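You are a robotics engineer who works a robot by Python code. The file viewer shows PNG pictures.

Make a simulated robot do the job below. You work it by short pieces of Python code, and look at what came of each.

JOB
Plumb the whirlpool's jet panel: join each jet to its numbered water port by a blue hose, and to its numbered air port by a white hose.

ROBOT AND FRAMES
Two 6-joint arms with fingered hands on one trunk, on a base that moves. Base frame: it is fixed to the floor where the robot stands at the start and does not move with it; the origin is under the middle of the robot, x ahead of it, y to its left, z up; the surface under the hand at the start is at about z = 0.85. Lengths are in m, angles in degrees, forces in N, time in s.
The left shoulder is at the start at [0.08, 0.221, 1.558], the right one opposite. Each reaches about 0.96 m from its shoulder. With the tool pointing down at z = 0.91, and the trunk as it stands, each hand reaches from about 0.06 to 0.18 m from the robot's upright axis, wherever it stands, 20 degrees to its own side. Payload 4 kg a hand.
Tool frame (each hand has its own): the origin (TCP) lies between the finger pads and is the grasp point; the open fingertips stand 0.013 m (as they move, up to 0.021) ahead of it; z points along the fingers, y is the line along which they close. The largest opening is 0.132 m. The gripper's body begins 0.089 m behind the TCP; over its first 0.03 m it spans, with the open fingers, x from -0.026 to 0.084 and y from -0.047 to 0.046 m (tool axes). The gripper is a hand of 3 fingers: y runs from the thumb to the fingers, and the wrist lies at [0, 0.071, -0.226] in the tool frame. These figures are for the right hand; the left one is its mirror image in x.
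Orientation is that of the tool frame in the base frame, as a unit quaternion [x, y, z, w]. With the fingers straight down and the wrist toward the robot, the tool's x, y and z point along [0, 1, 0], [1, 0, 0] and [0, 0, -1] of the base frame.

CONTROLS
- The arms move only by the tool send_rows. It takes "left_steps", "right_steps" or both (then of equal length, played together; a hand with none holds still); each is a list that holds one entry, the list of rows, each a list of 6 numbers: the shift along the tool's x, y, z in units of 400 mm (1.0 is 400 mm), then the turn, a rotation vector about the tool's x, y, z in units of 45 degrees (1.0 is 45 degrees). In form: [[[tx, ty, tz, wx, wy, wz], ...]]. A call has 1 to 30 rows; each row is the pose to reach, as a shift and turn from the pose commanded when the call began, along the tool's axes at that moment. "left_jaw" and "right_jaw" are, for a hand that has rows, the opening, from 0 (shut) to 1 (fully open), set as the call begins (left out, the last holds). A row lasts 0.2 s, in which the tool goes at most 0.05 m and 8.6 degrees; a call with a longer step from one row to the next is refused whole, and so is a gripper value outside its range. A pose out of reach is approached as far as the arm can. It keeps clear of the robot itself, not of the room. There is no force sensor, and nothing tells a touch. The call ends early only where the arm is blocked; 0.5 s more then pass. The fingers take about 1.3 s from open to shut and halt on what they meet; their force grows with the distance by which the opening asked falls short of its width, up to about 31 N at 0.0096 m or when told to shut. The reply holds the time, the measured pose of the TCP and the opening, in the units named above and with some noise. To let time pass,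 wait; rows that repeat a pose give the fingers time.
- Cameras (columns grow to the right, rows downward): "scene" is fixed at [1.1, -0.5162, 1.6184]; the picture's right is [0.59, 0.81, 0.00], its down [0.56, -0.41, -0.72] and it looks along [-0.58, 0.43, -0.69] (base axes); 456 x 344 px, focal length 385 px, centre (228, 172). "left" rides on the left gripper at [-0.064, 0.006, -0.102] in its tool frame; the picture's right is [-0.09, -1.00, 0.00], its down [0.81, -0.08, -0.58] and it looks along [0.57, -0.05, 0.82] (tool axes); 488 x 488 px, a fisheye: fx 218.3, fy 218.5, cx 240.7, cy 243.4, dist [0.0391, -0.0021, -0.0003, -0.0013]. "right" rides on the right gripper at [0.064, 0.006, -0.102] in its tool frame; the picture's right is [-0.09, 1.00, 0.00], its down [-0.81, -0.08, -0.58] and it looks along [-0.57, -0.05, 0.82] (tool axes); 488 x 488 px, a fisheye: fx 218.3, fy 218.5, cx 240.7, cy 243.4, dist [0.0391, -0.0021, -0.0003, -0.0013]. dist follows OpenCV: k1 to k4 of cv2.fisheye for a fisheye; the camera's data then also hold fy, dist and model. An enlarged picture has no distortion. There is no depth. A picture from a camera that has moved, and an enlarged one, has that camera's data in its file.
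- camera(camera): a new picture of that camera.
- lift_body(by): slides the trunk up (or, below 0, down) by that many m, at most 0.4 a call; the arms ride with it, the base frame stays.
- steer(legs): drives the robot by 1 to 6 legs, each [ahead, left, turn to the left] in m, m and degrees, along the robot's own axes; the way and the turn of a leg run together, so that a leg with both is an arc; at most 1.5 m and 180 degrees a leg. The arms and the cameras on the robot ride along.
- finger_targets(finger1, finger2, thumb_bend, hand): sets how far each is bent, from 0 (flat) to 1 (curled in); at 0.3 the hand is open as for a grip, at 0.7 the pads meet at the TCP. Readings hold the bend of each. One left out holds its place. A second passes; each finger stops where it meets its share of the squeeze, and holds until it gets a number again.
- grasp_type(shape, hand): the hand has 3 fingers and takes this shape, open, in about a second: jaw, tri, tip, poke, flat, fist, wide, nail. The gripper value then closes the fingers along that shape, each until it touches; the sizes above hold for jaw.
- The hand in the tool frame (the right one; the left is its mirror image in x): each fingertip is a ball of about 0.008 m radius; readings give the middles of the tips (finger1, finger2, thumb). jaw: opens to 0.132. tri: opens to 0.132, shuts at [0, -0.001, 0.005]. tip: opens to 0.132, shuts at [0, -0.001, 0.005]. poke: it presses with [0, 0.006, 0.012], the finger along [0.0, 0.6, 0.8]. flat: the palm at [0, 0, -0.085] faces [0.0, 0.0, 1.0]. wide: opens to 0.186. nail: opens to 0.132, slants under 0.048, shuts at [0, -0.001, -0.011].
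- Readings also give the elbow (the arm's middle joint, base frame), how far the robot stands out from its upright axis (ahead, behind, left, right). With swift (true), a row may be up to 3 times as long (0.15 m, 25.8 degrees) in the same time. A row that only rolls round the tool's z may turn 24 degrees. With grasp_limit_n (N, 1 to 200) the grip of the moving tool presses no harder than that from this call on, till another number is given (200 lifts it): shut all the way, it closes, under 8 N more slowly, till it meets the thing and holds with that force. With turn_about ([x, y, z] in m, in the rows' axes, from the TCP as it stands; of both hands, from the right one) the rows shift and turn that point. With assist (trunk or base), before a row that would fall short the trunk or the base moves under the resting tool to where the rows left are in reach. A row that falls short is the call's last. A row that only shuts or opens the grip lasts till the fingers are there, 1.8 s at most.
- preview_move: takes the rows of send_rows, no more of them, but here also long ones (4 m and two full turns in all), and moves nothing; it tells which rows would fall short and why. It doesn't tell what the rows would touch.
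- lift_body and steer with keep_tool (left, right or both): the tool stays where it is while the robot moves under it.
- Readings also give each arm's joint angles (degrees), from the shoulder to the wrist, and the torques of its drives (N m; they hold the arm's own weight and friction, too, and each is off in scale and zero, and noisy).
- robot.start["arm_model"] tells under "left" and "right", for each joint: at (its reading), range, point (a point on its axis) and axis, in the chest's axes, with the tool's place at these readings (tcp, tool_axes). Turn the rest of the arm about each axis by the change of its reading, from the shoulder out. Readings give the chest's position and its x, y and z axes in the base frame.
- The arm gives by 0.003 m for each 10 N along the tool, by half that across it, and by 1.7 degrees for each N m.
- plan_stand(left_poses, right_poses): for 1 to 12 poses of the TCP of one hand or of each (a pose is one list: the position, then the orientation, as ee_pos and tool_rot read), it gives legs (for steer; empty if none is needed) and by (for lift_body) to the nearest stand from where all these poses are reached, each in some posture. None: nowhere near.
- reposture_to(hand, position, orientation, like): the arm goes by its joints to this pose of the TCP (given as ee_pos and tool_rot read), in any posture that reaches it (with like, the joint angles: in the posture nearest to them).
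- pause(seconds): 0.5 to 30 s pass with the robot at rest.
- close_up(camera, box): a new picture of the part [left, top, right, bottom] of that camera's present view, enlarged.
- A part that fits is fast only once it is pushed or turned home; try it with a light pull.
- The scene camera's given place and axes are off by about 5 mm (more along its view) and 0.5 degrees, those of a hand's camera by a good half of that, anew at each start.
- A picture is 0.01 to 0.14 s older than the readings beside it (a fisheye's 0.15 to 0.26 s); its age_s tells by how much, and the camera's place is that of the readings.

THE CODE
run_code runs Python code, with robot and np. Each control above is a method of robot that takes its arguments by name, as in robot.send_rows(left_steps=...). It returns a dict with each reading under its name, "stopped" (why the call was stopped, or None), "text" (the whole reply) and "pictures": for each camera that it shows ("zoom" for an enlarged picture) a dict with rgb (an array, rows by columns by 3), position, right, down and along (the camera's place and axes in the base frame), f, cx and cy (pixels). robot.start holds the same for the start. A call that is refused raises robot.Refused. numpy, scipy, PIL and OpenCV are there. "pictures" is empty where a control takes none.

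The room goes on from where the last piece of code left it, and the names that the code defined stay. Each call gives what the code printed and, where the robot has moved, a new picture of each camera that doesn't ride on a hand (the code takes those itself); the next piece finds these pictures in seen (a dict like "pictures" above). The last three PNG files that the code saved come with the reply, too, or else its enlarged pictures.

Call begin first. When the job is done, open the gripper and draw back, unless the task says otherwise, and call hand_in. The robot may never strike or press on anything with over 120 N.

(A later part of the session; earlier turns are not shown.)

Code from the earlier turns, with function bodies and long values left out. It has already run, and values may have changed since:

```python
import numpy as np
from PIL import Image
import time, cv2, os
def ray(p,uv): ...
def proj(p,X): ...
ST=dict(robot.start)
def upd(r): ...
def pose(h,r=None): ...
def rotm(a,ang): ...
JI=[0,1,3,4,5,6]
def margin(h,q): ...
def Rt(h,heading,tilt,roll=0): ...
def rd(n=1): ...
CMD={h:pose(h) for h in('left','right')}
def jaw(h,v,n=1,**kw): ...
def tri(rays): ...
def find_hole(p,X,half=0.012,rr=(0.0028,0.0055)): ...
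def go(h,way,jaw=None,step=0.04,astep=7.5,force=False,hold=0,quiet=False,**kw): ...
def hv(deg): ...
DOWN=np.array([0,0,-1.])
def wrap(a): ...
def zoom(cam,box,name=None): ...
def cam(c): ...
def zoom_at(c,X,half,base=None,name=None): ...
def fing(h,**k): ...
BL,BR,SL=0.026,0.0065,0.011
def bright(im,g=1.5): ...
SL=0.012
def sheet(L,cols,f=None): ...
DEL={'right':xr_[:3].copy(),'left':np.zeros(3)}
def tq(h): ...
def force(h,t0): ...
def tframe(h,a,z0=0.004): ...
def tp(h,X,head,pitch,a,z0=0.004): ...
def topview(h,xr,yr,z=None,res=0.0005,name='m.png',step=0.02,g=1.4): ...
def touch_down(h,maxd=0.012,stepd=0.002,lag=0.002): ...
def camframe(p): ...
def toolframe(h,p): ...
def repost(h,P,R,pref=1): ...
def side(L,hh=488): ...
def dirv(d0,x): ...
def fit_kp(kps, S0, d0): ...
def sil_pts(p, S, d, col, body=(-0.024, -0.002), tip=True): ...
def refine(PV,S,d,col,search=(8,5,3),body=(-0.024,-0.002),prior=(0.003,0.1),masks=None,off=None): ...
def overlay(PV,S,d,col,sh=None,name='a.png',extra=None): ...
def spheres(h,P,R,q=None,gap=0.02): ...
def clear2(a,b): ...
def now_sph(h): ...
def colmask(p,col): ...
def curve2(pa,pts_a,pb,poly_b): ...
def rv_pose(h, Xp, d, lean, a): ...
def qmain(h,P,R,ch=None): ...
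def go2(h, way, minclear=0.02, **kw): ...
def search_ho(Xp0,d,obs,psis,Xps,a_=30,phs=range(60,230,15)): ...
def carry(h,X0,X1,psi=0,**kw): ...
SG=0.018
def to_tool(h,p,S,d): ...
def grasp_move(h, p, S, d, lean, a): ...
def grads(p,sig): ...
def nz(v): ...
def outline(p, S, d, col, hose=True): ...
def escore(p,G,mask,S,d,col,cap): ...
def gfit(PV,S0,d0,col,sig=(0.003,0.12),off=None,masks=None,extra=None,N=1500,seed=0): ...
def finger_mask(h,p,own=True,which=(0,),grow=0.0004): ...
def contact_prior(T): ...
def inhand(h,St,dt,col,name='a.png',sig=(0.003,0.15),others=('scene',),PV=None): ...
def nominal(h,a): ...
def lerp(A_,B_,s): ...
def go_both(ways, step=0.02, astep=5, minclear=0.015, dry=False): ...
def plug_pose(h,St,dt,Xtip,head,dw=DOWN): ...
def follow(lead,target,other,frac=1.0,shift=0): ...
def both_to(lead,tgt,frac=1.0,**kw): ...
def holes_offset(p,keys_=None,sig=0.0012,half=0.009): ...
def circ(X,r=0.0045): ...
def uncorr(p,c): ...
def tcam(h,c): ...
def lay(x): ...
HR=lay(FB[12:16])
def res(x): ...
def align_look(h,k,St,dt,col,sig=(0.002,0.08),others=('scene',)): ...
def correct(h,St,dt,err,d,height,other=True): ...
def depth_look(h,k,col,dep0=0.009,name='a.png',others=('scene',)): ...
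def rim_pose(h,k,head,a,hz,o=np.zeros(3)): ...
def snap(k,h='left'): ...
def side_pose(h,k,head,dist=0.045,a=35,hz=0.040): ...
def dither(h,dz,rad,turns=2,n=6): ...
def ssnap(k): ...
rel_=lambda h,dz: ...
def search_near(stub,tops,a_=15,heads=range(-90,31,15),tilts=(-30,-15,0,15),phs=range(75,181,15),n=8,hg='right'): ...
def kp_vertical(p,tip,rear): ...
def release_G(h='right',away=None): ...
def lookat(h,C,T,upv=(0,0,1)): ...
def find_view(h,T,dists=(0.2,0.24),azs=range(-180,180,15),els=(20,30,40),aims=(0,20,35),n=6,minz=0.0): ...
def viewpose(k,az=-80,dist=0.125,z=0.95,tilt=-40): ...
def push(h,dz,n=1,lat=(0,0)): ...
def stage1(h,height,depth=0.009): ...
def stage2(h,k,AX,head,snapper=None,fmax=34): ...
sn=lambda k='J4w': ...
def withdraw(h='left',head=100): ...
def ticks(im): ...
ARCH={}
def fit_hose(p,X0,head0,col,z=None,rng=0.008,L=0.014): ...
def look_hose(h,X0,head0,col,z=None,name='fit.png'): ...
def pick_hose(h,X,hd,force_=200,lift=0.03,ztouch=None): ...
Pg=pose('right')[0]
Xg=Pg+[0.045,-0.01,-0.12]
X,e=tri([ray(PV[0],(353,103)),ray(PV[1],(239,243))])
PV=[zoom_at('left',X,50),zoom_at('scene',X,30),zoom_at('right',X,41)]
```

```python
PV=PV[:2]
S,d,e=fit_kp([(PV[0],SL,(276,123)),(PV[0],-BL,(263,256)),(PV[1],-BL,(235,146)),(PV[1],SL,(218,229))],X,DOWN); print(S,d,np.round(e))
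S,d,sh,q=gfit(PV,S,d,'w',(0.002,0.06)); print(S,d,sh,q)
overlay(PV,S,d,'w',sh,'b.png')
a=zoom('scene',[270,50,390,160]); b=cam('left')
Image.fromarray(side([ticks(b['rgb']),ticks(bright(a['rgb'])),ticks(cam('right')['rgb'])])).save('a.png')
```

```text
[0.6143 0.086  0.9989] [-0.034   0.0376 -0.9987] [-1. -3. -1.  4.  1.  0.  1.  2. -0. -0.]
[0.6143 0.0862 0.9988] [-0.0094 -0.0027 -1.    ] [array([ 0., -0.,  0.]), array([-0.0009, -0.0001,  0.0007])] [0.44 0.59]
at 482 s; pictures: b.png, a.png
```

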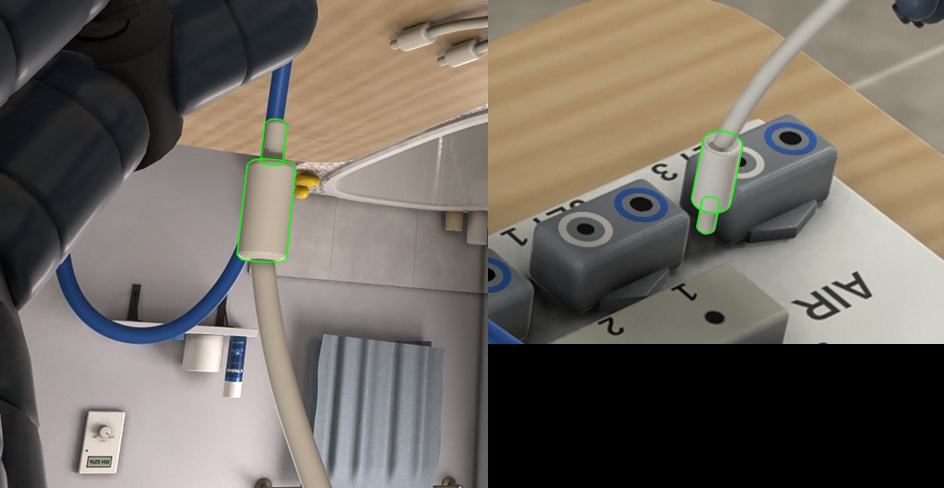

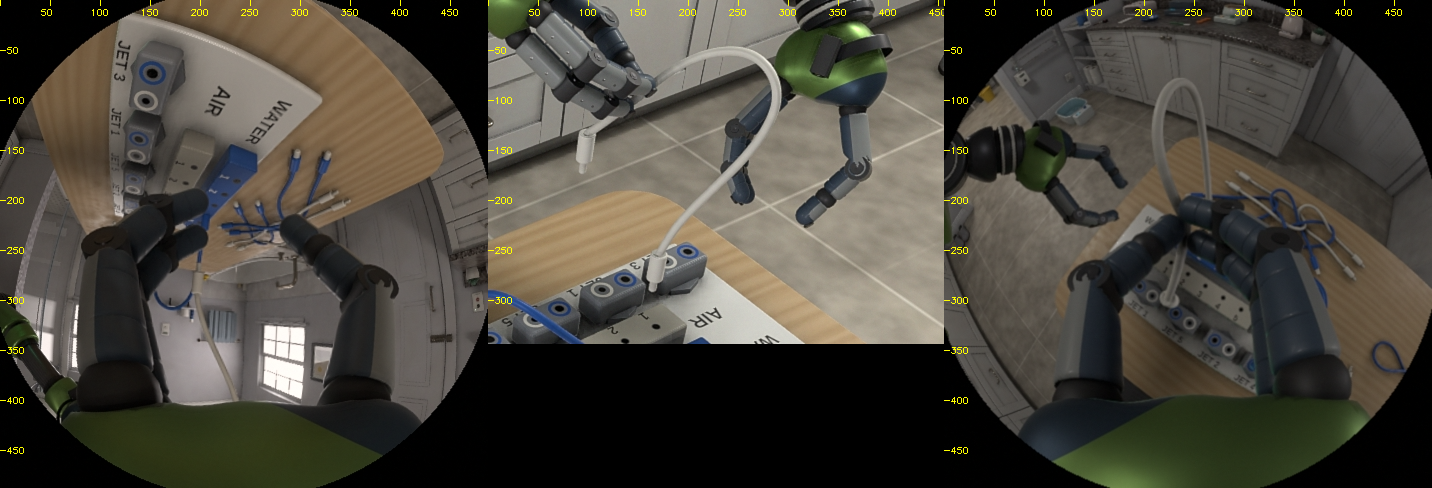

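```python
c=cam('right')
HOSE=curve2(a,[(190,68),(240,50),(280,70),(288,105),(262,155),(215,200),(185,232)],c,[(232,205),(214,150),(218,100),(237,81),(255,100),(262,150),(262,200),(245,255),(226,298)]); print(HOSE)
def dense(Cv,step=0.012):
    s=np.r_[0,np.cumsum(np.linalg.norm(np.diff(Cv,axis=0),axis=1))]; t=np.arange(0,s[-1],step)
    return np.c_[[np.interp(t,s,Cv[:,i]) for i in range(3)]].T
def arch_obs(skip=()):
    L=[dense(v) for k,v in ARCH.items() if k not in skip]; A_=np.vstack(L); return A_,np.full(len(A_),0.003)
def search_ho(Xp0,d,obs,psis,Xps,as_=(25,),phs=range(60,200,10),hg='right',n=8):
    hr='left' if hg=='right' else 'right'; Pg,Rg=pose(hg); res_=[]; ao=arch_obs()
    for psi in psis:
      Rz=rotm([0,0,1],np.radians(psi))
      for Xp in Xps:
        Xp=np.array(Xp); T_=lambda Y:(np.asarray(Y)-Xp0)@Rz.T+Xp
        qg=qmain(hg,T_(Pg),Rz@Rg)
        if qg is None or margin(hg,qg)<3: continue
        sg=spheres(hg,T_(Pg),Rz@Rg,qg,0.0); ob=(T_(obs),np.full(len(obs),0.003))
        for ph in phs:
          for a_ in as_:
            P,R=rv_pose(hr,Xp,Rz@d,hv(ph),a_); q=qmain(hr,P,R)
            if q is None or margin(hr,q)<10 or q[6]*ST[hr+'_joint angles'][6]<0: continue
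            sl=spheres(hr,P,R,q,0.03); c1,c2,c3=clear2(sl,sg),clear2(sl,ob),clear2(sl,ao)
            res_.append((round(float(min(c1-0.02,c2,c3,0.02)),3),psi,Xp.tolist(),ph,a_,[round(float(x),3) for x in(c1,c2,c3)],round(margin(hg,qg)),np.round(q[JI]).astype(int).tolist()))
    for r in sorted(res_,reverse=True)[:n]: print(r)
NP=pose('right')[0]+[-0.04,-0.01,-0.05]
search_ho(S-SG*d,d,np.vstack([dense(HOSE[:-1]),NP]),(-60,-45,-30,-15,0),([0.60,0.08,1.0],),as_=(20,30))
for hd in range(90,160,10):
    P,R=rim_pose('left','A4',hd,10,0.02); q=qmain('left',P,R); print(hd,round(clear2(spheres('left',P,R,q,0.006),arch_obs()),3),np.round(q))
```

```text
[[0.5815 0.1073 1.1654]
 [0.6184 0.1117 1.1948]
 [0.6409 0.1281 1.1814]
 [0.6551 0.1294 1.163 ]
 [0.6503 0.1201 1.1226]
 [0.6284 0.1063 1.076 ]
 [0.6073 0.1051 1.0334]]
(0.002, 0, [0.6, 0.08, 1.0], 100, 30, [0.023, 0.002, 0.067], 32, [-5, 10, 96, 13, -60, -155])
(-0.012, 0, [0.6, 0.08, 1.0], 110, 30, [0.008, 0.004, 0.066], 32, [-8, 8, 99, 3, -59, -141])
(-0.014, 0, [0.6, 0.08, 1.0], 100, 20, [0.006, -0.014, 0.067], 32, [-10, 12, 96, 2, -65, -153])
(-0.02, -15, [0.6, 0.08, 1.0], 100, 30, [0.0, 0.001, 0.067], 30, [-5, 10, 96, 13, -60, -155])
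(-0.023, 0, [0.6, 0.08, 1.0], 110, 20, [-0.003, -0.019, 0.065], 32, [-12, 11, 98, -7, -66, -140])
(-0.027, 0, [0.6, 0.08, 1.0], 120, 30, [-0.007, -0.002, 0.063], 32, [-11, 6, 101, -8, -60, -127])
(-0.029, -15, [0.6, 0.08, 1.0], 100, 20, [-0.009, -0.021, 0.067], 30, [-10, 12, 96, 2, -65, -153])
(-0.032, 0, [0.6, 0.08, 1.0], 120, 20, [-0.012, -0.025, 0.061], 32, [-14, 10, 99, -16, -69, -128])
90 0.01 [ -19.   11.    0.   85.   -6.  -55. -156.]
100 0.016 [ -21.   11.    0.   85.  -15.  -57. -142.]
110 0.021 [ -22.   11.    0.   85.  -22.  -61. -129.]
120 0.027 [ -24.   12.    0.   84.  -29.  -66. -118.]
130 0.032 [ -25.   13.    0.   82.  -34.  -71. -107.]
140 0.037 [-27.  14.   0.  81. -37. -78. -97.]
150 0.036 [-28.  16.   0.  78. -40. -84. -88.]
at 482 s; pictures: none, as the robot has not moved
```

```python
def approach(h,S,d,col,head,a,stands=(0.05,0.024,0.003),dsig=0.06,scene=True,first_sig=0.004):
    pics=[]; P,R=rv_pose(h,S-SG*d,d,hv(head),a); p=None
    for i,so in enumerate(stands):
        if p is not None: P,R=grasp_move(h,p,S,d,hv(head),a)
        lean=-(R@tframe(h,a)[3])
        go2(h,(P+so*lean,R),jaw=0.2 if i else 0.25,step=0.015,minclear=0.003,quiet=True); upd(robot.pause(seconds=0.8))
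        p=zoom_at(h,S-0.008*d,52); V=[p]; off=[1e-5]
        if scene: V.append(zoom_at('scene',S-0.008*d,38)); off.append(0.0012)
        if pics: V.append(pics[-1]); off.append(0.001)
        S0=S; S,d,sh,q=gfit(V,S,d,col,(first_sig if i==0 else 0.003,dsig),off=off,masks=[finger_mask(h,p)]+[None]*(len(V)-1))
        pics.append(p); print(so,S,np.round(d,2),'moved',np.round((S-S0)*1000,1),q)
    overlay(V,S,d,col,sh)
    print('in tool',to_tool(h,p,S-SG*d,d)); return S,d,p
Xp=np.array([0.60,0.08,1.0]); X0=S-SG*d
carry('right',X0,Xp,8,step=0.015,astep=4); d=rotm([0,0,1],np.radians(8))@d; S=Xp+SG*d
S,d,p=approach('left',S,d,'w',103,32)
```

```text
right at [0.5475 0.0671 1.1335] err mm [0.6 0.9 0.3] ang 0.4 gap 0.0 q [-16.   6. 113.  59. -89.  58.]
0.05 [0.5989 0.0812 0.9813] [ 0.   -0.01 -1.  ] moved [-0.9  1.3 -0.7] [0.53 0.53]
0.024 [0.5987 0.0795 0.983 ] [-0.   -0.01 -1.  ] moved [-0.2 -1.7  1.7] [0.58 0.54 0.53]
0.003 [0.5993 0.0799 0.9819] [-0.   -0.01 -1.  ] moved [ 0.6  0.4 -1.2] [0.67 0.57 0.58]
in tool (array([0.0025, 0.0033, 0.0056]), array([-0.5275, -0.0038,  0.8495]))
at 490 s; pictures: scene, a.png
```

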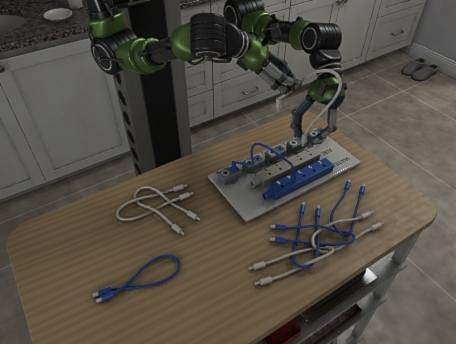

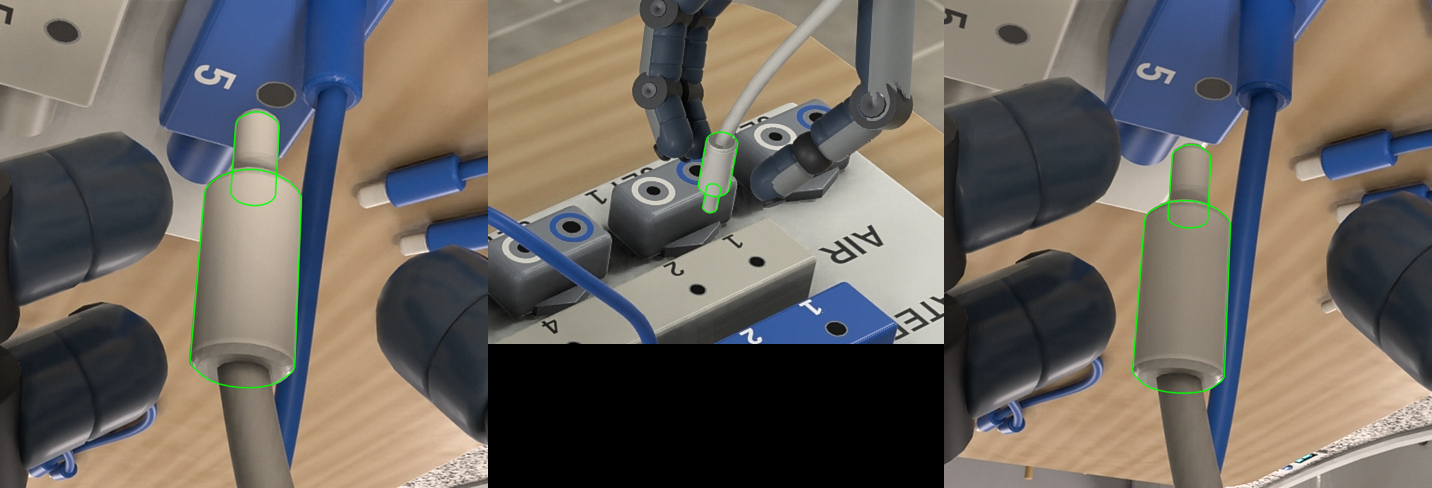

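```python
def close_on(h,p,S,d,col,head,a,others=('scene',),ds=0.0):
    P,R=grasp_move(h,p,S+ds*d,d,hv(head),a)
    go(h,(P,R),jaw=0.13,quiet=True)
    jaw(h,0.002/0.132,grasp_limit_n=5); upd(robot.pause(seconds=1.5)); print(ST[h+'_fingertips'],ST[h+'_finger_gap'])
    return inhand(h,*nominal(h,0.6*a),col,sig=(0.003,0.17),others=others)
St,dt,PV=close_on('left',p,S,d,'w',103,32,ds=0.001)
```

```text
[[-0.0128, 0.0115, 0.0054], [0.0125, 0.0069, 0.0058], [-0.0001, -0.0099, 0.0038]] 0.003
in hand: shoulder [-3.3  1.  20.7] dir [-0.155 -0.149  0.977] a 9 axis at z=4: [-0.7  3.4] s 16.3 q [0.48 0.43] sh [array([-0.3, -0.1,  0.2])]
at 494 s; pictures: scene, a.png
```

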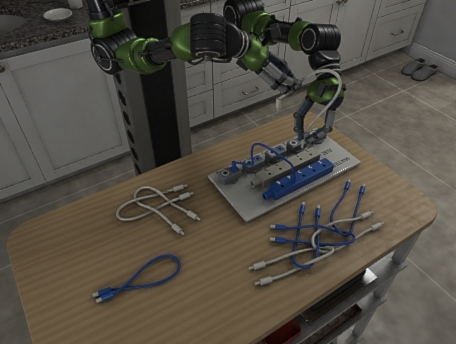

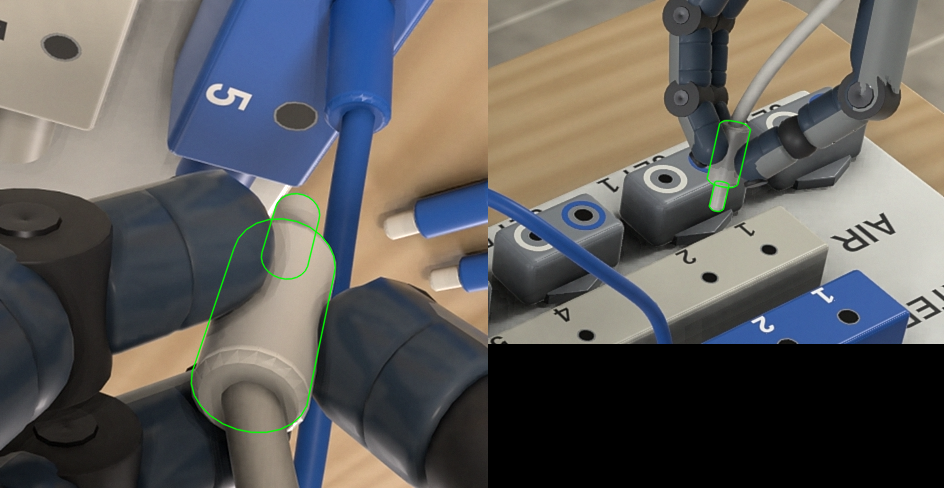

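```python
def plan_follow(lead,tgt,n=5):
    o='left' if lead=='right' else 'right'; ql=qmain(lead,*tgt); sl=spheres(lead,*tgt,ql,0.01); ao=arch_obs(); out=[]
    for fr in (1,0.7,0.4,0):
        for sh in [np.array([x,y,z]) for x in(-0.02,0,0.02) for y in(-0.04,-0.02,0,0.02,0.04) for z in(0,0.02,0.04)]:
            g=follow(lead,tgt,o,1.0); g=(g[0]+sh,follow(lead,tgt,o,fr)[1]); q=qmain(o,*g)
            if q is None or margin(o,q)<8: continue
            sg=spheres(o,*g,q,0.0); c1=clear2(sl,sg); c2=clear2(sg,ao)
            out.append((min(c1,0.035)+min(c2,0.03)+min(g[0][2]-1.05,0)*0.5-0.25*np.linalg.norm(sh)-0.003*(1-fr),fr,sh,c1,c2,g))
    out.sort(key=lambda o:-o[0]); b_=out[0]; print('follow',b_[1:5],b_[5][0]); return b_[5]
def to_port(h,k,St,dt,head,height=0.018,with_G=True):
    o='left' if h=='right' else 'right'
    tgt=plug_pose(h,St,dt,HR[k]+[0,0,height],head); up=np.array([0,0,0.035])
    if with_G:
        g=plan_follow(h,tgt); go_both([{h:(tgt[0]+up,tgt[1]),o:(g[0]+up,g[1])},{h:tgt,o:g}],step=0.015,astep=4,minclear=0.008)
    else: go2(h,[(tgt[0]+up,tgt[1]),tgt],step=0.015,astep=4)
to_port('left','A4',St,dt,103)
St,dt,err,d=align_look('left','A4',St,dt,'w',sig=(0.002,0.1))
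```

```text
follow (1, array([0, 0, 0]), np.float64(0.030424200650568698), np.float64(0.02967177758126451)) [ 0.5502 -0.025   1.0708]
both: rows 10 clear 0.030 margin 21 {'left': [-19.0, 16.0, 84.0, -10.0, -69.0, -145.0], 'right': [2.0, 3.0, 96.0, 85.0, -92.0, 47.0]}
in hand: shoulder [-3.3  1.6 20.4] dir [-0.174 -0.124  0.977] a 10 axis at z=4: [-0.5  3.6] s 16.1 q [0.34 0.31] sh [array([-0.5, -0.3,  0.3])]
offset [1.4 0.7 1.1] ['A2', 'A3', 'W3', 'A4'] own hole [1.5 0.6 1.1]
tip - hole mm [-1.9  2.3 19.3] tilt [-1.4  0.3]
at 498 s; pictures: scene, a.png
```

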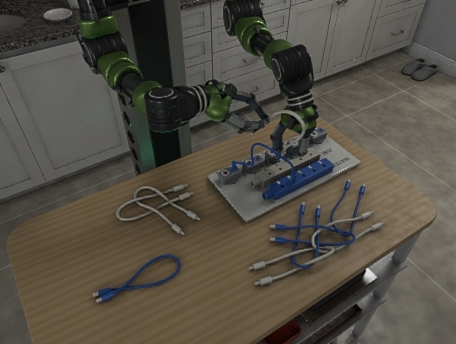

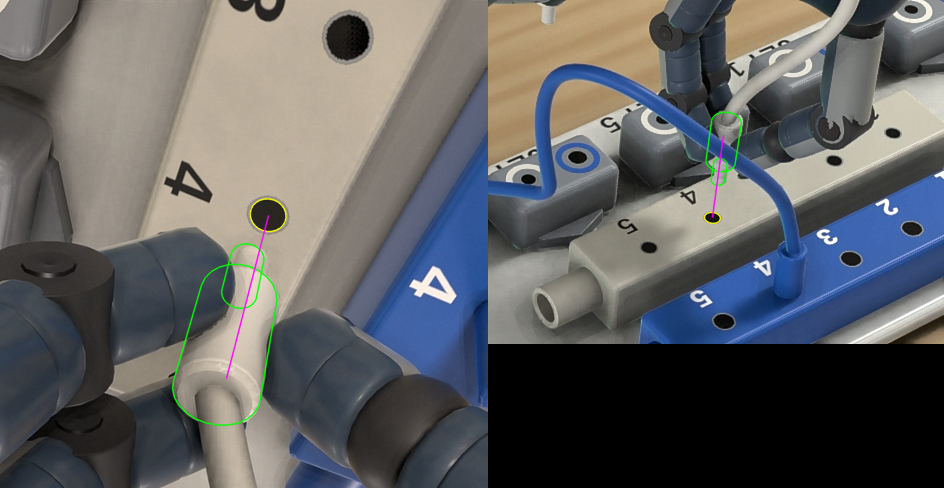

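```python
def insert1(h,k,St,dt,err,d,col,others=('scene',),with_G=False):
    correct(h,St,dt,err,d,0.003,other=with_G)
    for it in range(3):
        St,dt,err,d=align_look(h,k,St,dt,col,sig=(0.0012,0.05),others=others)
        if np.hypot(*err[:2])<0.0016: break
        correct(h,St,dt,err,d,0.003,other=False)
    else: raise RuntimeError('not aligned')
    correct(h,St,dt,err,d,0.002,other=False)
    P0,R0=CMD[h]; AX=P0+R0@(St+SL*dt)-[0,0,0.002]
    log=stage1(h,0.002)
    Image.fromarray(side([bright(zoom_at(c,HR[k]+[0,0,0.010],44 if c!='scene' else 22)['rgb'],1.3) for c in(h,)+tuple(others)])).save('b.png')
    print('axis offset',np.round((AX-HR[k])*1000,1))
    return AX
AX=insert1('left','A4',St,dt,err,d,'w',with_G=True)
```

```text
both: rows 3 clear 0.030 margin 23 {'left': [-19.0, 15.0, 82.0, -11.0, -65.0, -143.0], 'right': [2.0, 2.0, 94.0, 85.0, -92.0, 43.0]}
in hand: shoulder [-4.7  1.4 20.7] dir [-0.278 -0.131  0.952] a 16 axis at z=4: [-0.   3.6] s 16.8 q [0.39 0.27] sh [array([ 0.4, -2.5, -1.9])]
offset [ 1.3 -0.8 -0. ] ['A2', 'A3'] own hole None
tip - hole mm [-0.7  2.3  1.2] tilt [-1.   6.4]
in hand: shoulder [-7.6  2.  21.1] dir [-0.356 -0.135  0.925] a 21 axis at z=4: [-1.3  4.4] s 17.8 q [0.37 0.25] sh [array([-1. , -2.9, -0.9])]
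offset [1.2 1.  1.4] ['A2', 'A3', 'A4'] own hole [1.2 1.  1.4]
tip - hole mm [-0.4  3.6  2.8] tilt [-0.5  4.7]
in hand: shoulder [-6.2  2.4 20.2] dir [-0.335 -0.078  0.939] a 20 axis at z=4: [-0.6  3.7] s 16.5 q [0.35 0.26] sh [array([-0.6, -1.4, -0.4])]
offset [1.8 0.3 0.5] ['A2', 'A3', 'A4'] own hole [1.8 0.3 0.5]
tip - hole mm [-0.7 -1.9  4.4] tilt [-3.1 -1.9]
Traceback (most recent call last):
  File "code104", line 15, in <module>
    AX=insert1('left','A4',St,dt,err,d,'w',with_G=True)
  File "code104", line 8, in insert1
    else: raise RuntimeError('not aligned')
          ^^^^^^^^^^^^^^^^^^^^^^^^^^^^^^^^^
RuntimeError: not aligned
at 503 s; pictures: scene, a.png
```

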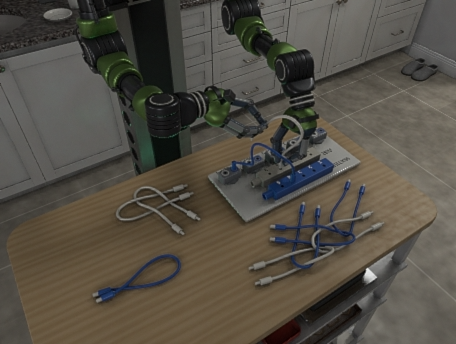

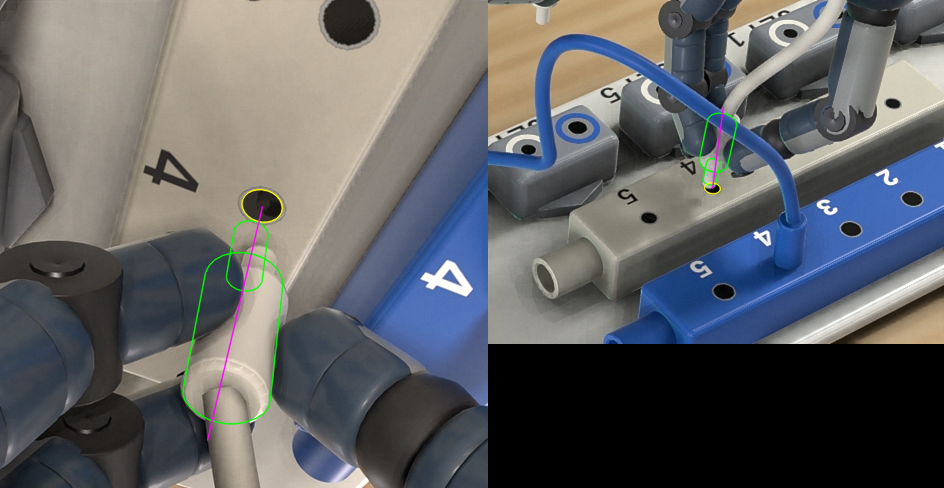

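```python
CAP={'b':0.18,'w':0.07}
def escore(p,G,mask,S,d,col,cap):
    cap=CAP[col]
    Pn,Tn,W=outline(p,S,d,col); uv=proj(p,Pn); t=nz(proj(p,Pn+1e-4*Tn)-uv)
    u=uv[...,0].astype(np.float32); v=uv[...,1].astype(np.float32)
    g=cv2.remap(G,u,v,cv2.INTER_LINEAR)
    gn=np.hypot(-t[...,1]*g[...,0]+t[...,0]*g[...,2],-t[...,1]*g[...,1]+t[...,0]*g[...,3])
    gt=np.hypot(t[...,0]*g[...,0]+t[...,1]*g[...,2],t[...,0]*g[...,1]+t[...,1]*g[...,3])
    e=np.maximum(gn-2.0*gt,0); e=e/(e+cap)
    if mask is not None:
        m=cv2.remap(mask.astype(np.float32),u,v,cv2.INTER_LINEAR); e=e*(1-m)+0.33*m
    return (e*W).sum(1)+0.33*(1-np.minimum(W,1)).sum(1)
def clutter_mask(p,o=0,arches=True):
    m=np.zeros(p['rgb'].shape[:2],np.uint8)
    for k in HR:
        if (HR[k]-p['position'])@p['along']>0.03:
            uv=proj(p,circ(HR[k]+o,0.0062)); 
            if np.abs(uv).max()<3000: cv2.fillConvexPoly(m,np.round(uv).astype(np.int32),1)
    return m
def stretch(im):
    lab=cv2.cvtColor(im,cv2.COLOR_RGB2LAB); lab[...,0]=cv2.createCLAHE(3.0,(4,4)).apply(lab[...,0]); return cv2.cvtColor(lab,cv2.COLOR_LAB2RGB)
def draw_plug(im,p,S,d,col,color=(0,255,0)):
    Pn,Tn,W=outline(p,S[None],d[None],col); uv=proj(p,Pn[0])
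    for (u,v),w in zip(uv,W[0]):
        if w>0.2 and abs(u)<3000 and abs(v)<3000: cv2.circle(im,(int(round(u*16)),int(round(v*16))),18,color,-1,cv2.LINE_AA,4)
def overlay(PV,S,d,col,sh=None,name='a.png',extra=None):
    L=[]
    for i,p in enumerate(PV):
        im=stretch(bright(p['rgb'],float(np.clip(170/np.percentile(p['rgb'].max(2),90),1,2.2))))
        draw_plug(im,p,S+(sh[i] if sh else 0),d,col)
        if extra: extra(im,p,i)
        L.append(im)
    Image.fromarray(side(L)).save(name)
def inhand(h,St,dt,col,name='a.png',sig=(0.003,0.15),others=('scene',),PV=None,o=0):
    if PV is None:
        rd(); P,R=pose(h); X=P+R@(St-0.006*dt)
        PV=[zoom_at(h,X,44)]+[zoom_at(c,X,30 if c=='scene' else 41) for c in others]
    P,R=toolframe(h,PV[0]); T=P+(np.array(ST[h+'_fingertips'])+DEL[h])@R.T
    masks=[finger_mask(h,PV[0])]+[None]*(len(PV)-1)
    if np.ndim(o): masks=[masks[0]|clutter_mask(PV[0],o)]+[clutter_mask(p) for p in PV[1:]]
    S,d,sh,q=gfit(PV,P+R@St,R@dt,col,sig,masks=masks,extra=contact_prior(T),off=[1e-5]+[0.001]*(len(PV)-1))
    if name: overlay(PV,S,d,col,sh,name)
    St,dt=R.T@(S-P),R.T@d
    print('in hand: shoulder',np.round(St*1000,1),'dir',np.round(dt,3),'tip',np.round((St+SL*dt)*1000,1),'a %.0f'%np.degrees(np.arctan2(abs(dt[0]),dt[2])),'s %.1f'%(1000*(St[2]-0.0047)/dt[2]),'q',q,'sh',[np.round(s*1000,1) for s in sh[1:]])
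    return St,dt,PV
def align_look(h,k,St,dt,col,sig=(0.0015,0.07),others=('scene',),refit=True):
    rd(); P,R=pose(h); X=P+R@(St+0.004*dt); base=cam(h)
    PV=[zoom_at(h,(X+HR[k])/2+[0,0,0.007],50,base)]+[zoom_at(c,(X+HR[k])/2+[0,0,0.005],24 if c=='scene' else 41) for c in others]
    pw=zoom_at(h,HR[k]+0.03*nz((base['position']-HR[k])*[1,1,0]),85,base)
    o,ks=holes_offset(pw); o=np.zeros(3) if o is None else o
    if refit: St,dt,PV=inhand(h,St,dt,col,name=None,sig=sig,PV=PV,o=o)
    Pc,Rc=toolframe(h,PV[0]); S=Pc+Rc@St; d=Rc@dt
    f=find_hole(PV[0],HR[k]+o,0.007); Hh=HR[k]+o if f is None else f[0]
    tip=S+SL*d
    print('offset',np.round(o*1000,1),ks,'own hole',None if f is None else np.round((f[0]-HR[k])*1000,1),'| tip - hole mm',np.round((tip-Hh)*1000,1),'tilt',np.round(np.degrees(d[:2]),1))
    def ex(im,p,i):
        hh=Hh if i==0 else HR[k]
        for uv in proj(p,circ(hh,0.0045 if col=='b' else 0.0036))[::2]: cv2.circle(im,tuple(np.round(uv*16).astype(int)),14,(255,255,0),-1,cv2.LINE_AA,4)
    overlay(PV,S,d,col,[np.zeros(3)]+[HR[k]-Hh]*len(others),'a.png',ex)
    return St,dt,tip-Hh,d
St,dt=np.array([-3.3,1.6,20.4])/1000,nz(np.array([-0.174,-0.124,0.977]))
go('left',plug_pose('left',St,dt,HR['A4']+[0.0015,0,0.012],103),step=0.005,astep=3)
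St,dt,err,d=align_look('left','A4',St,dt,'w')
```

```text
left at [0.577  0.0374 0.9389] err mm [-1.5  0.7  1.1] ang 0.2 gap 0.0031 q [ -19.   14.   86.  -10.  -67. -144.]
in hand: shoulder [-4.1  2.  20.3] dir [-0.187 -0.114  0.976] tip [-6.3  0.6 32. ] a 11 s 16.0 q [0.39 0.33] sh [array([-0.1,  0.5,  0.4])]
offset [ 0.8  0.3 -0.1] ['A2', 'A3', 'W3', 'A4'] own hole [ 0.8  0.2 -0.1] | tip - hole mm [-0.5  2.5 12.4] tilt [-0.9  0.5]
at 505 s; pictures: scene, a.png
```

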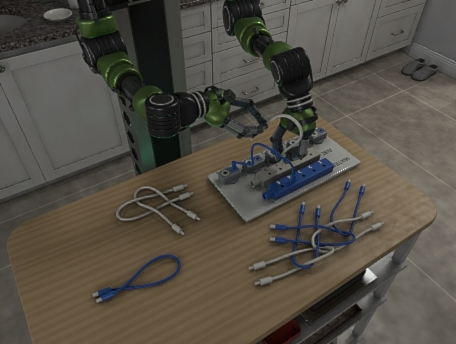

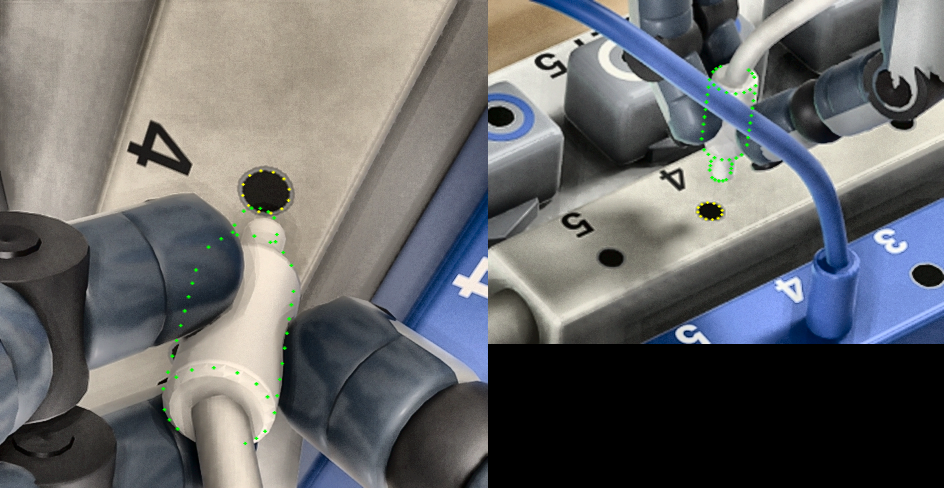

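```python
def nudge(h,St,dt,dw):
    # shift the tip by dw (world), keeping the rear end
    R=pose(h)[1]; rear=St-BL*dt; tip=St+SL*dt+R.T@np.asarray(dw); d2=nz(tip-rear); return tip-SL*d2,d2
dw=np.array([0.0007,-0.0005,0.0008]); St,dt=nudge('left',St,dt,dw); err=err+dw; d=pose('left')[1]@dt
correct('left',St,dt,err,d,0.002,other=False)
St,dt,err,d=align_look('left','A4',St,dt,'w',refit=False)
```

```text
offset [1.2 0.3 1.5] ['A2', 'A3'] own hole None | tip - hole mm [-0.2 -0.6  1.8] tilt [0.5 0.2]
at 507 s; pictures: scene, a.png
```

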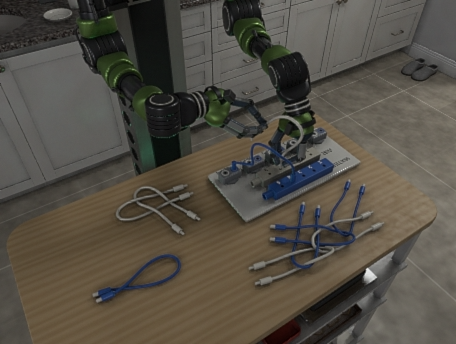

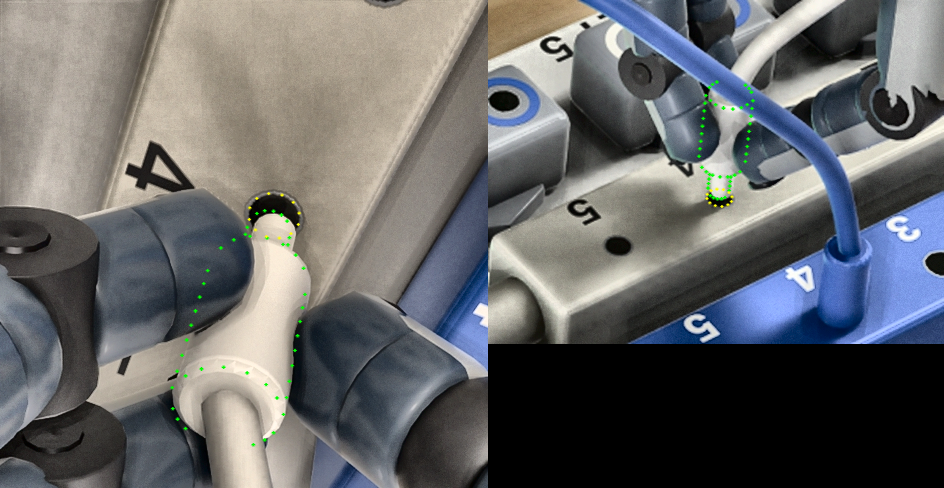

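```python
def go_in(h,k,St,dt,height,lat=(0,0),others=('scene',)):
    if lat[0] or lat[1]: push(h,0,1,lat)
    P0,R0=CMD[h]; AX=P0+R0@(St+SL*dt)-[0,0,height]
    log=stage1(h,height)
    Image.fromarray(side([stretch(bright(zoom_at(c,HR[k]+[0,0,0.010],44 if c!='scene' else 22)['rgb'],1.3)) for c in(h,)+tuple(others)])).save('b.png')
    print('axis offset',np.round((AX-HR[k])*1000,1)); return AX
AX=go_in('left','A4',St,dt,0.0025)
```

```text
stage1 (cmd, meas, F) [(1.5, 2.1, 1.6), (4.0, 3.5, 2.3), (6.5, 4.0, 5.0), (9.0, 6.5, 6.0)]
axis offset [ 1.3 -1.7 -0.9]
at 510 s; pictures: scene, b.png
```

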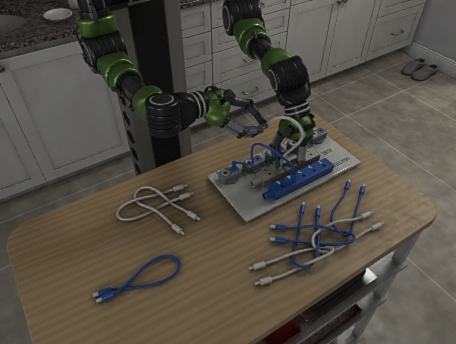

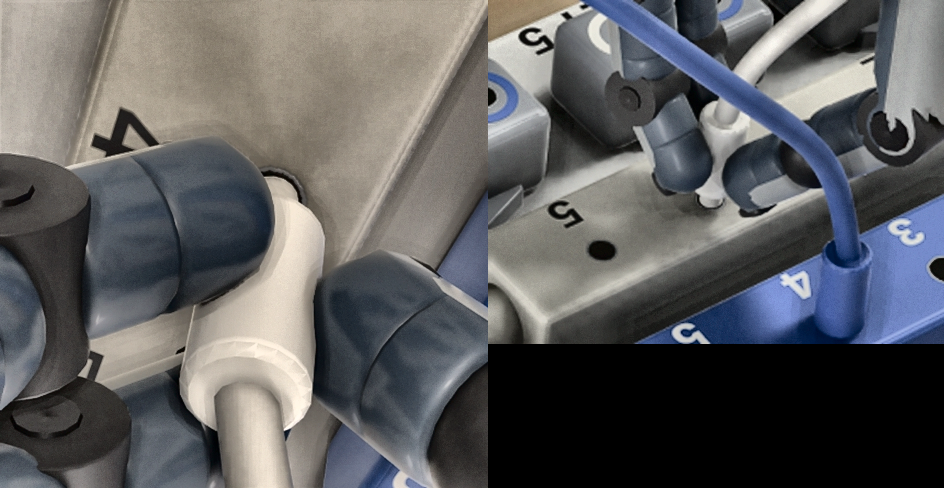

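```python
def stage2(h,k,AX,head,snapper=None,fmax=34,with_G=False,a=2):
    o='left' if h=='right' else 'right'
    push(h,-0.002); jaw(h,0.016/0.132)
    P,R=CMD[h]; go(h,(P+[0,0,0.012],R),quiet=True,step=0.008)
    P,R=rim_pose(h,k,head,a,0.006+BL+0.0105,AX-HR[k])
    if with_G:
        sl=spheres(h,P-[0,0,0.012],R,qmain(h,P,R),0.005); Pg,Rg=CMD[o]; aw=-hv(head)
        for s in np.arange(0,0.06,0.01):
            if clear2(sl,spheres(o,Pg+s*aw,Rg,ST[o+'_joint angles'],0))>0.018: break
        go_both([{h:(P,R),o:(Pg+s*aw,Rg)}],step=0.008,astep=4,minclear=0.005)
    else: go(h,(P,R),quiet=True,step=0.008,astep=4)
    fing(h,finger1=0.705,finger2=0.705,thumb_bend=0.72); print('tips y',np.array(ST[h+'_fingertips'])[:,1])
    L=[snapper()] if snapper else []
    z0=pose(h)[0][2]; t0=tq(h); log=[]; c=0; hz=0.0425; push(h,0.006,2); c=0.006
    while True:
        push(h,0.0025); c+=0.0025
        F=float(force(h,t0)[2]); hz=0.0425-(z0-pose(h)[0][2]); log.append((round(c*1000,1),round(hz*1000,1),round(F,1)))
        if hz<0.0315 and F>20 or F>fmax or c>0.031 or hz<0.027: break
    print('stage2 (cmd, tips above face, F)',[tuple(map(float,l)) for l in log])
    if snapper: L.append(snapper())
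    push(h,-(c-0.002),4); fing(h,finger1=0.60,finger2=0.60,thumb_bend=0.60)
    return L
def finish(h,k,AX,head,col,with_G=False,others=('scene',)):
    sn=lambda:side([stretch(bright(zoom_at(c,HR[k]+[0,0,0.016],44 if c!='scene' else 22)['rgb'],1.3)) for c in others],344 if others==('scene',) else 488)
    L=stage2(h,k,AX,head,sn,with_G=with_G)
    Image.fromarray(sheet(L+[sn()],3,0.9)).save('b.png')
    P,R=CMD[h]; go2(h,[(P+0.035*hv(head)+[0,0,0.005],R),side_pose(h,k,head,a=30,hz=0.045)],step=0.015,minclear=0.0,quiet=True); rd()
    S,d,PV=depth_look(h,k,col,dep0=0.011)
finish('left','A4',AX,103,'w',with_G=True)
```

```text
both: rows 4 clear 0.031 margin 19 {'left': [-24.0, 14.0, 85.0, -24.0, -66.0, -139.0], 'right': [6.0, 3.0, 93.0, 85.0, -96.0, 42.0]}
tips y [ 0.0094  0.011  -0.0078]
stage2 (cmd, tips above face, F) [(8.5, 38.2, 7.8), (11.0, 35.0, 10.3), (13.5, 33.9, 13.2), (16.0, 32.9, 16.1), (18.5, 28.6, 11.1), (21.0, 28.3, 16.4), (23.5, 28.2, 22.0)]
A4 shoulder above face 0.5 mm tilt [-0.4  0.8] [0.34 0.44] ['A2', 'A3', 'W3', 'A5', 'J5w', 'J5a']
at 527 s; pictures: scene, b.png, a.png
```

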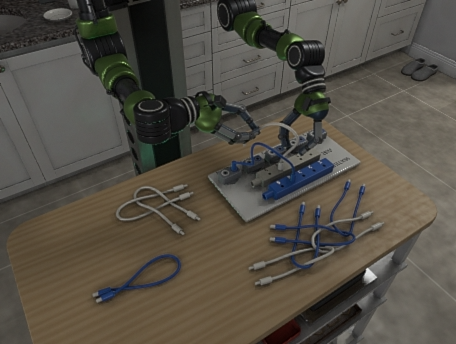

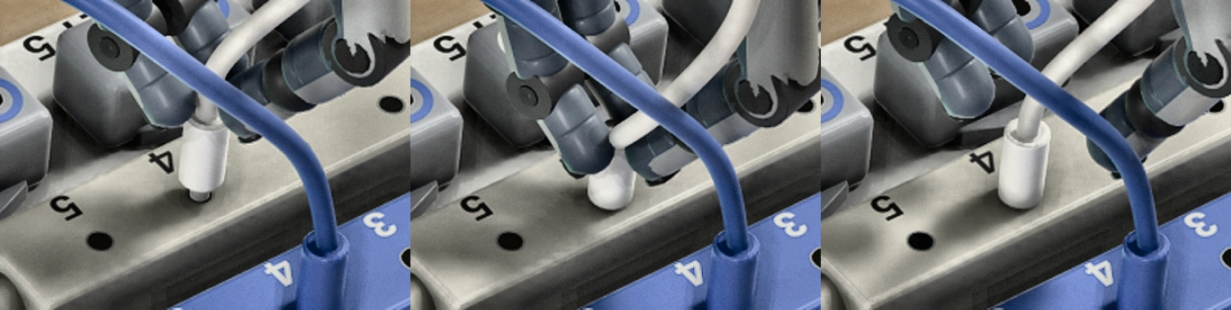

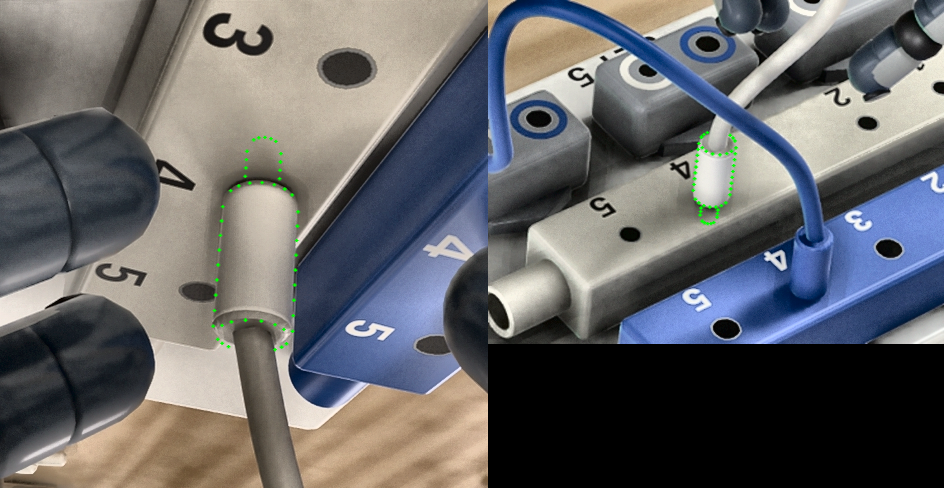

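```python
def search_near(stub,tops,root,a_=15,heads=range(-90,46,15),tilts=(-25,-10,5,20),phs=range(90,211,15),n=8,hg='right',rmax=0.2):
    hr='left' if hg=='right' else 'right'; out=[]; ao=arch_obs(); c_=1 if hg=='right' else -1
    for top in tops:
      top=np.array(top,float)
      for hd in heads:
        for tl in tilts:
            Rg=Rt(hg,hd,tl); Pg=top+[0,0,0.006]-Rg@stub; qg=qmain(hg,Pg,Rg)
            if qg is None or margin(hg,qg)<5 or qg[6]*ST[hg+'_joint angles'][6]<0 and abs(qg[6])>100: continue
            sg=spheres(hg,Pg,Rg,qg,0.0); hdir=np.degrees(np.arctan2(*(Pg-top)[1::-1])); cg=clear2(sg,ao)
            teth=np.linalg.norm(Pg+0.05*c_*Rg[:,0]-(HR[root]+[0,0,0.07]))
            if teth>rmax or cg<0.005: continue
            for ph in phs:
                P,R=rv_pose(hr,top-[0,0,BL-SG],DOWN,hv(ph),a_); q=qmain(hr,P,R)
                if q is None or margin(hr,q)<8 or q[6]*ST[hr+'_joint angles'][6]<0: continue
                sl=spheres(hr,P,R,q,0.03); c=clear2(sl,sg); dev=wrap(hdir-(ph+180+26*c_)); ca=clear2(sl,ao)
                out.append((round(float(min(c,0.03)+min(cg,0.02)+min(ca,0.02)-0.0005*max(0,abs(dev)-20)-0.1*max(0,teth-0.13)),3),top.tolist(),hd,tl,ph,[round(float(x),3) for x in(c,cg,ca,teth)],round(float(dev)),np.round(qg[JI]).astype(int).tolist(),np.round(q[JI]).astype(int).tolist()))
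    for r in sorted(out,reverse=True)[:n]: print(r)
stub=np.array([-0.063,-0.018,0.003])
search_near(stub,([0.44,-0.08,0.98],[0.45,-0.04,0.99],[0.47,0.0,1.0],[0.47,-0.06,1.06]),'A4')
a=zoom('scene',[200,100,340,205],'z1.png')
```

```text
(0.066, [0.47, 0.0, 1.0], -30, -10, 120, [0.026, 0.031, 0.084, 0.111], -12, [-12, 11, 98, 35, -86, 141], [-34, -1, 112, -30, -80, -114])
(0.065, [0.47, 0.0, 1.0], -45, -10, 105, [0.026, 0.039, 0.082, 0.135], -12, [-12, 6, 105, 28, -80, 154], [-30, -2, 113, -19, -73, -130])
(0.064, [0.45, -0.04, 0.99], -30, -10, 120, [0.026, 0.039, 0.064, 0.152], -12, [-7, 7, 102, 36, -89, 137], [-40, 0, 109, -33, -82, -107])
(0.063, [0.47, 0.0, 1.0], -45, -25, 105, [0.023, 0.028, 0.082, 0.129], -13, [-7, 10, 94, 41, -83, 154], [-30, -2, 113, -19, -73, -130])
(0.063, [0.47, 0.0, 1.0], -45, -25, 90, [0.023, 0.028, 0.077, 0.129], 2, [-7, 10, 94, 41, -83, 154], [-26, -1, 112, -7, -69, -148])
(0.062, [0.47, 0.0, 1.0], -30, -25, 120, [0.023, 0.019, 0.084, 0.105], -13, [-8, 16, 85, 45, -90, 142], [-34, -1, 112, -30, -80, -114])
(0.062, [0.47, 0.0, 1.0], -30, -25, 105, [0.023, 0.019, 0.082, 0.105], 2, [-8, 16, 85, 45, -90, 142], [-30, -2, 113, -19, -73, -130])
(0.061, [0.47, 0.0, 1.0], -15, -10, 120, [0.021, 0.022, 0.084, 0.086], 3, [-13, 16, 91, 39, -93, 129], [-34, -1, 112, -30, -80, -114])
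at 527 s; pictures: z1.png
```

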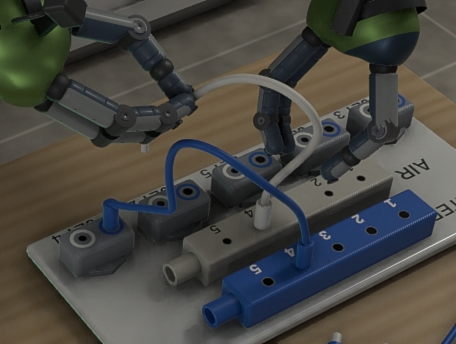

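```python
def offer(top,hdG,tlG,head,stub,col,hg='right',a=15,via=None,back=0.17):
    hr='left' if hg=='right' else 'right'; top=np.array(top,float)
    P,R=rv_pose(hr,top-[0,0,BL-SG],DOWN,hv(head),a); Pr,Rr=CMD[hr]
    go2(hr,[(Pr+0.04*hv(head)+[0,0,0.05],Rr),(P+back*hv(head)+[0.04,0,0.02],R)],jaw=0.3,quiet=True)
    Rg=Rt(hg,hdG,tlG); Pg=top+[0,0,0.006]-Rg@stub
    mid=lerp(CMD[hg],(Pg,Rg),0.6)
    go2(hg,[(mid[0]+[0,0,0.025],mid[1]),(Pg,Rg)],step=0.015,astep=5,quiet=True)
    go2(hr,(P+0.06*hv(head),R),quiet=True); upd(robot.pause(seconds=2))
    p=zoom_at(hr,top-[0,0,0.015],65)
    S,d,sh,q=gfit([p],top-[0,0,BL],DOWN,col,(0.008,0.02),N=3000); print('plug',S,d,q,'vs expected',np.round((S-top+[0,0,BL])*1000))
    overlay([p,zoom('scene',[190,90,340,203])],S,d,col,extra=lambda im,p,i:im.__setitem__(slice(None),ticks(im)))
    return S,d,p
S,d,p=offer([0.46,-0.02,0.995],-25,-12,120,stub,'w')
```

```text
plug [ 0.4611 -0.016   0.9616] [ 0.0031  0.0018 -1.    ] [0.65] vs expected [ 1.  4. -7.]
at 536 s; pictures: scene, a.png
```

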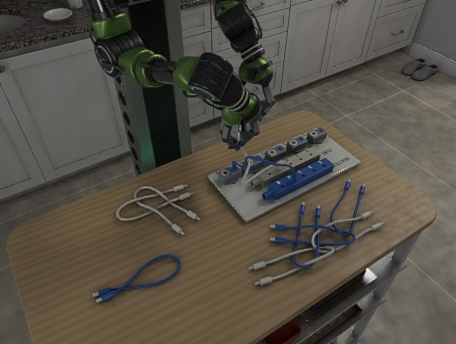

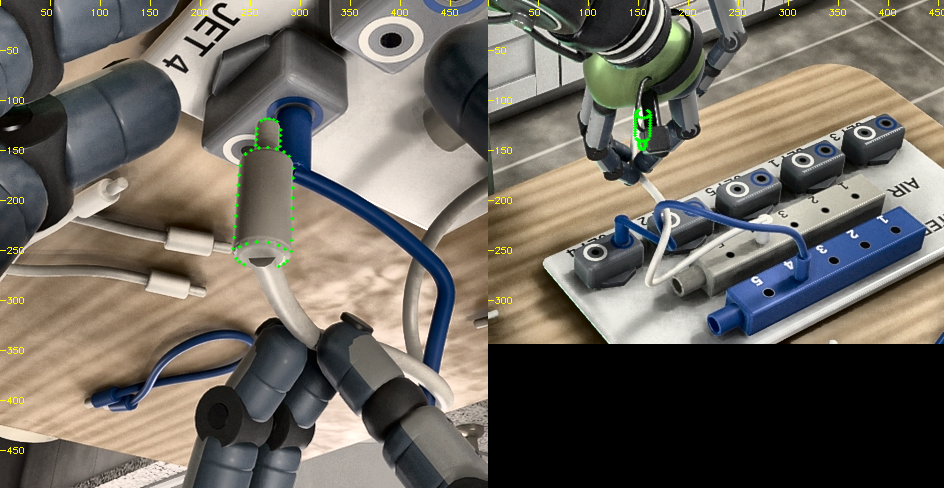

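```python
S,d,p=approach('left',S,d,'w',120,15,stands=(0.03,0.012,0.003),dsig=0.02,scene=False)
Image.open('a.png').save('c.png')
St,dt,PV=close_on('left',p,S,d,'w',120,15,others=(),ds=-0.001)
```

```text
0.03 [ 0.4605 -0.0178  0.963 ] [-0.    0.01 -1.  ] moved [-0.7 -1.8  1.4] [0.68]
0.012 [ 0.4602 -0.0176  0.962 ] [-0.    0.01 -1.  ] moved [-0.2  0.2 -1.1] [0.66 0.68]
0.003 [ 0.4602 -0.0168  0.9631] [-0.  0. -1.] moved [-0.   0.8  1.1] [0.65 0.66]
in tool (array([0.0029, 0.0035, 0.005 ]), array([-0.2484,  0.0078,  0.9686]))
[[-0.0115, 0.0095, 0.0058], [0.0117, 0.0049, 0.0049], [-0.001, -0.0121, 0.0051]] 0.0006
in hand: shoulder [-1.2  2.4 18.1] dir [-0.015  0.069  0.998] tip [-1.3  3.2 30.1] a 1 s 13.4 q [0.58] sh []
at 546 s; pictures: scene, c.png, a.png
```

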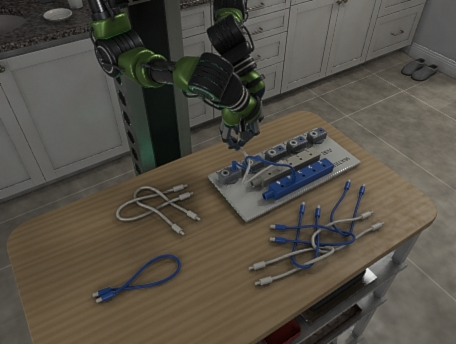

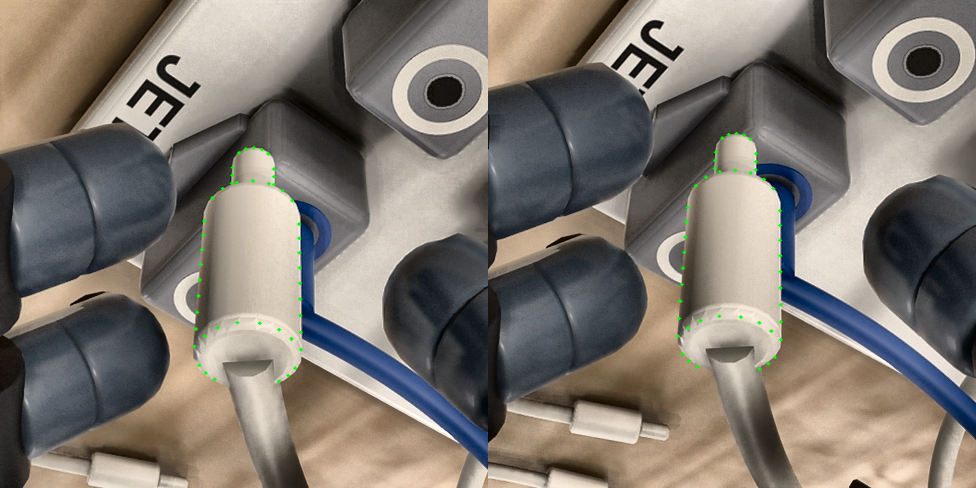

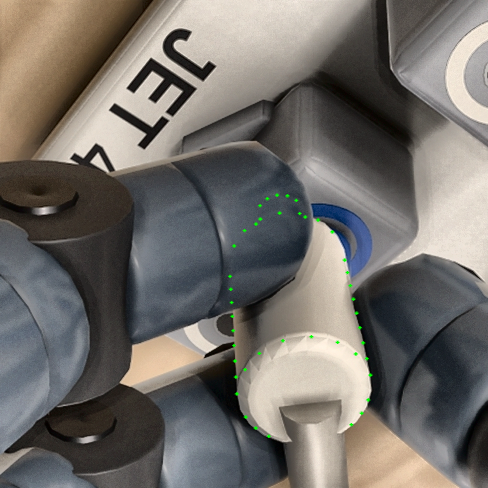

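```python
jaw('right',0.13,n=4)
P,R=CMD['right']
go2('right',[(P-0.03*R[:,2],R),(P-0.07*R[:,2]+[0,-0.03,0.02],R)],step=0.012,minclear=0.0)
vp=viewpose('J4a',az=-75,dist=0.13)
go2('right',[(np.array([0.50,-0.22,1.06]),Rt('right',-55,-25)),vp],jaw=0.7)
tg=plug_pose('left',St,dt,HR['J4a']+[0,0,0.045],110)
go2('left',[(tg[0]+[-0.04,0,0.005],tg[1]),tg],step=0.015)
St,dt,PV=inhand('left',St,dt,'w',others=('scene','right'),sig=(0.003,0.12))
zoom('scene',[190,100,340,213],'z1.png');
```

```text
right at [ 0.5231 -0.0972  1.0786] err mm [ 1.1  1.6 -0.7] ang 0.5 gap 0.0179 q [  -5.   17.  105.   41. -104.  141.]
right at [ 0.5319 -0.218   0.9478] err mm [-0.8  1.9 -2.2] ang 0.6 gap 0.0929 q [ 20.  10.  83.  52. -78. 156.]
left at [ 0.4989 -0.0942  0.9702] err mm [-1.5  0.6  1.4] ang 0.3 gap 0.0001 q [ -45.   15.   88.  -39.  -83. -116.]
in hand: shoulder [-1.2  2.1 18.4] dir [-0.031 -0.     1.   ] tip [-1.6  2.1 30.4] a 2 s 13.7 q [0.46 0.37 0.4 ] sh [array([-1. , -1.2,  0.1]), array([-2.5, -0.1,  1.7])]
at 555 s; pictures: scene, a.png, z1.png
```

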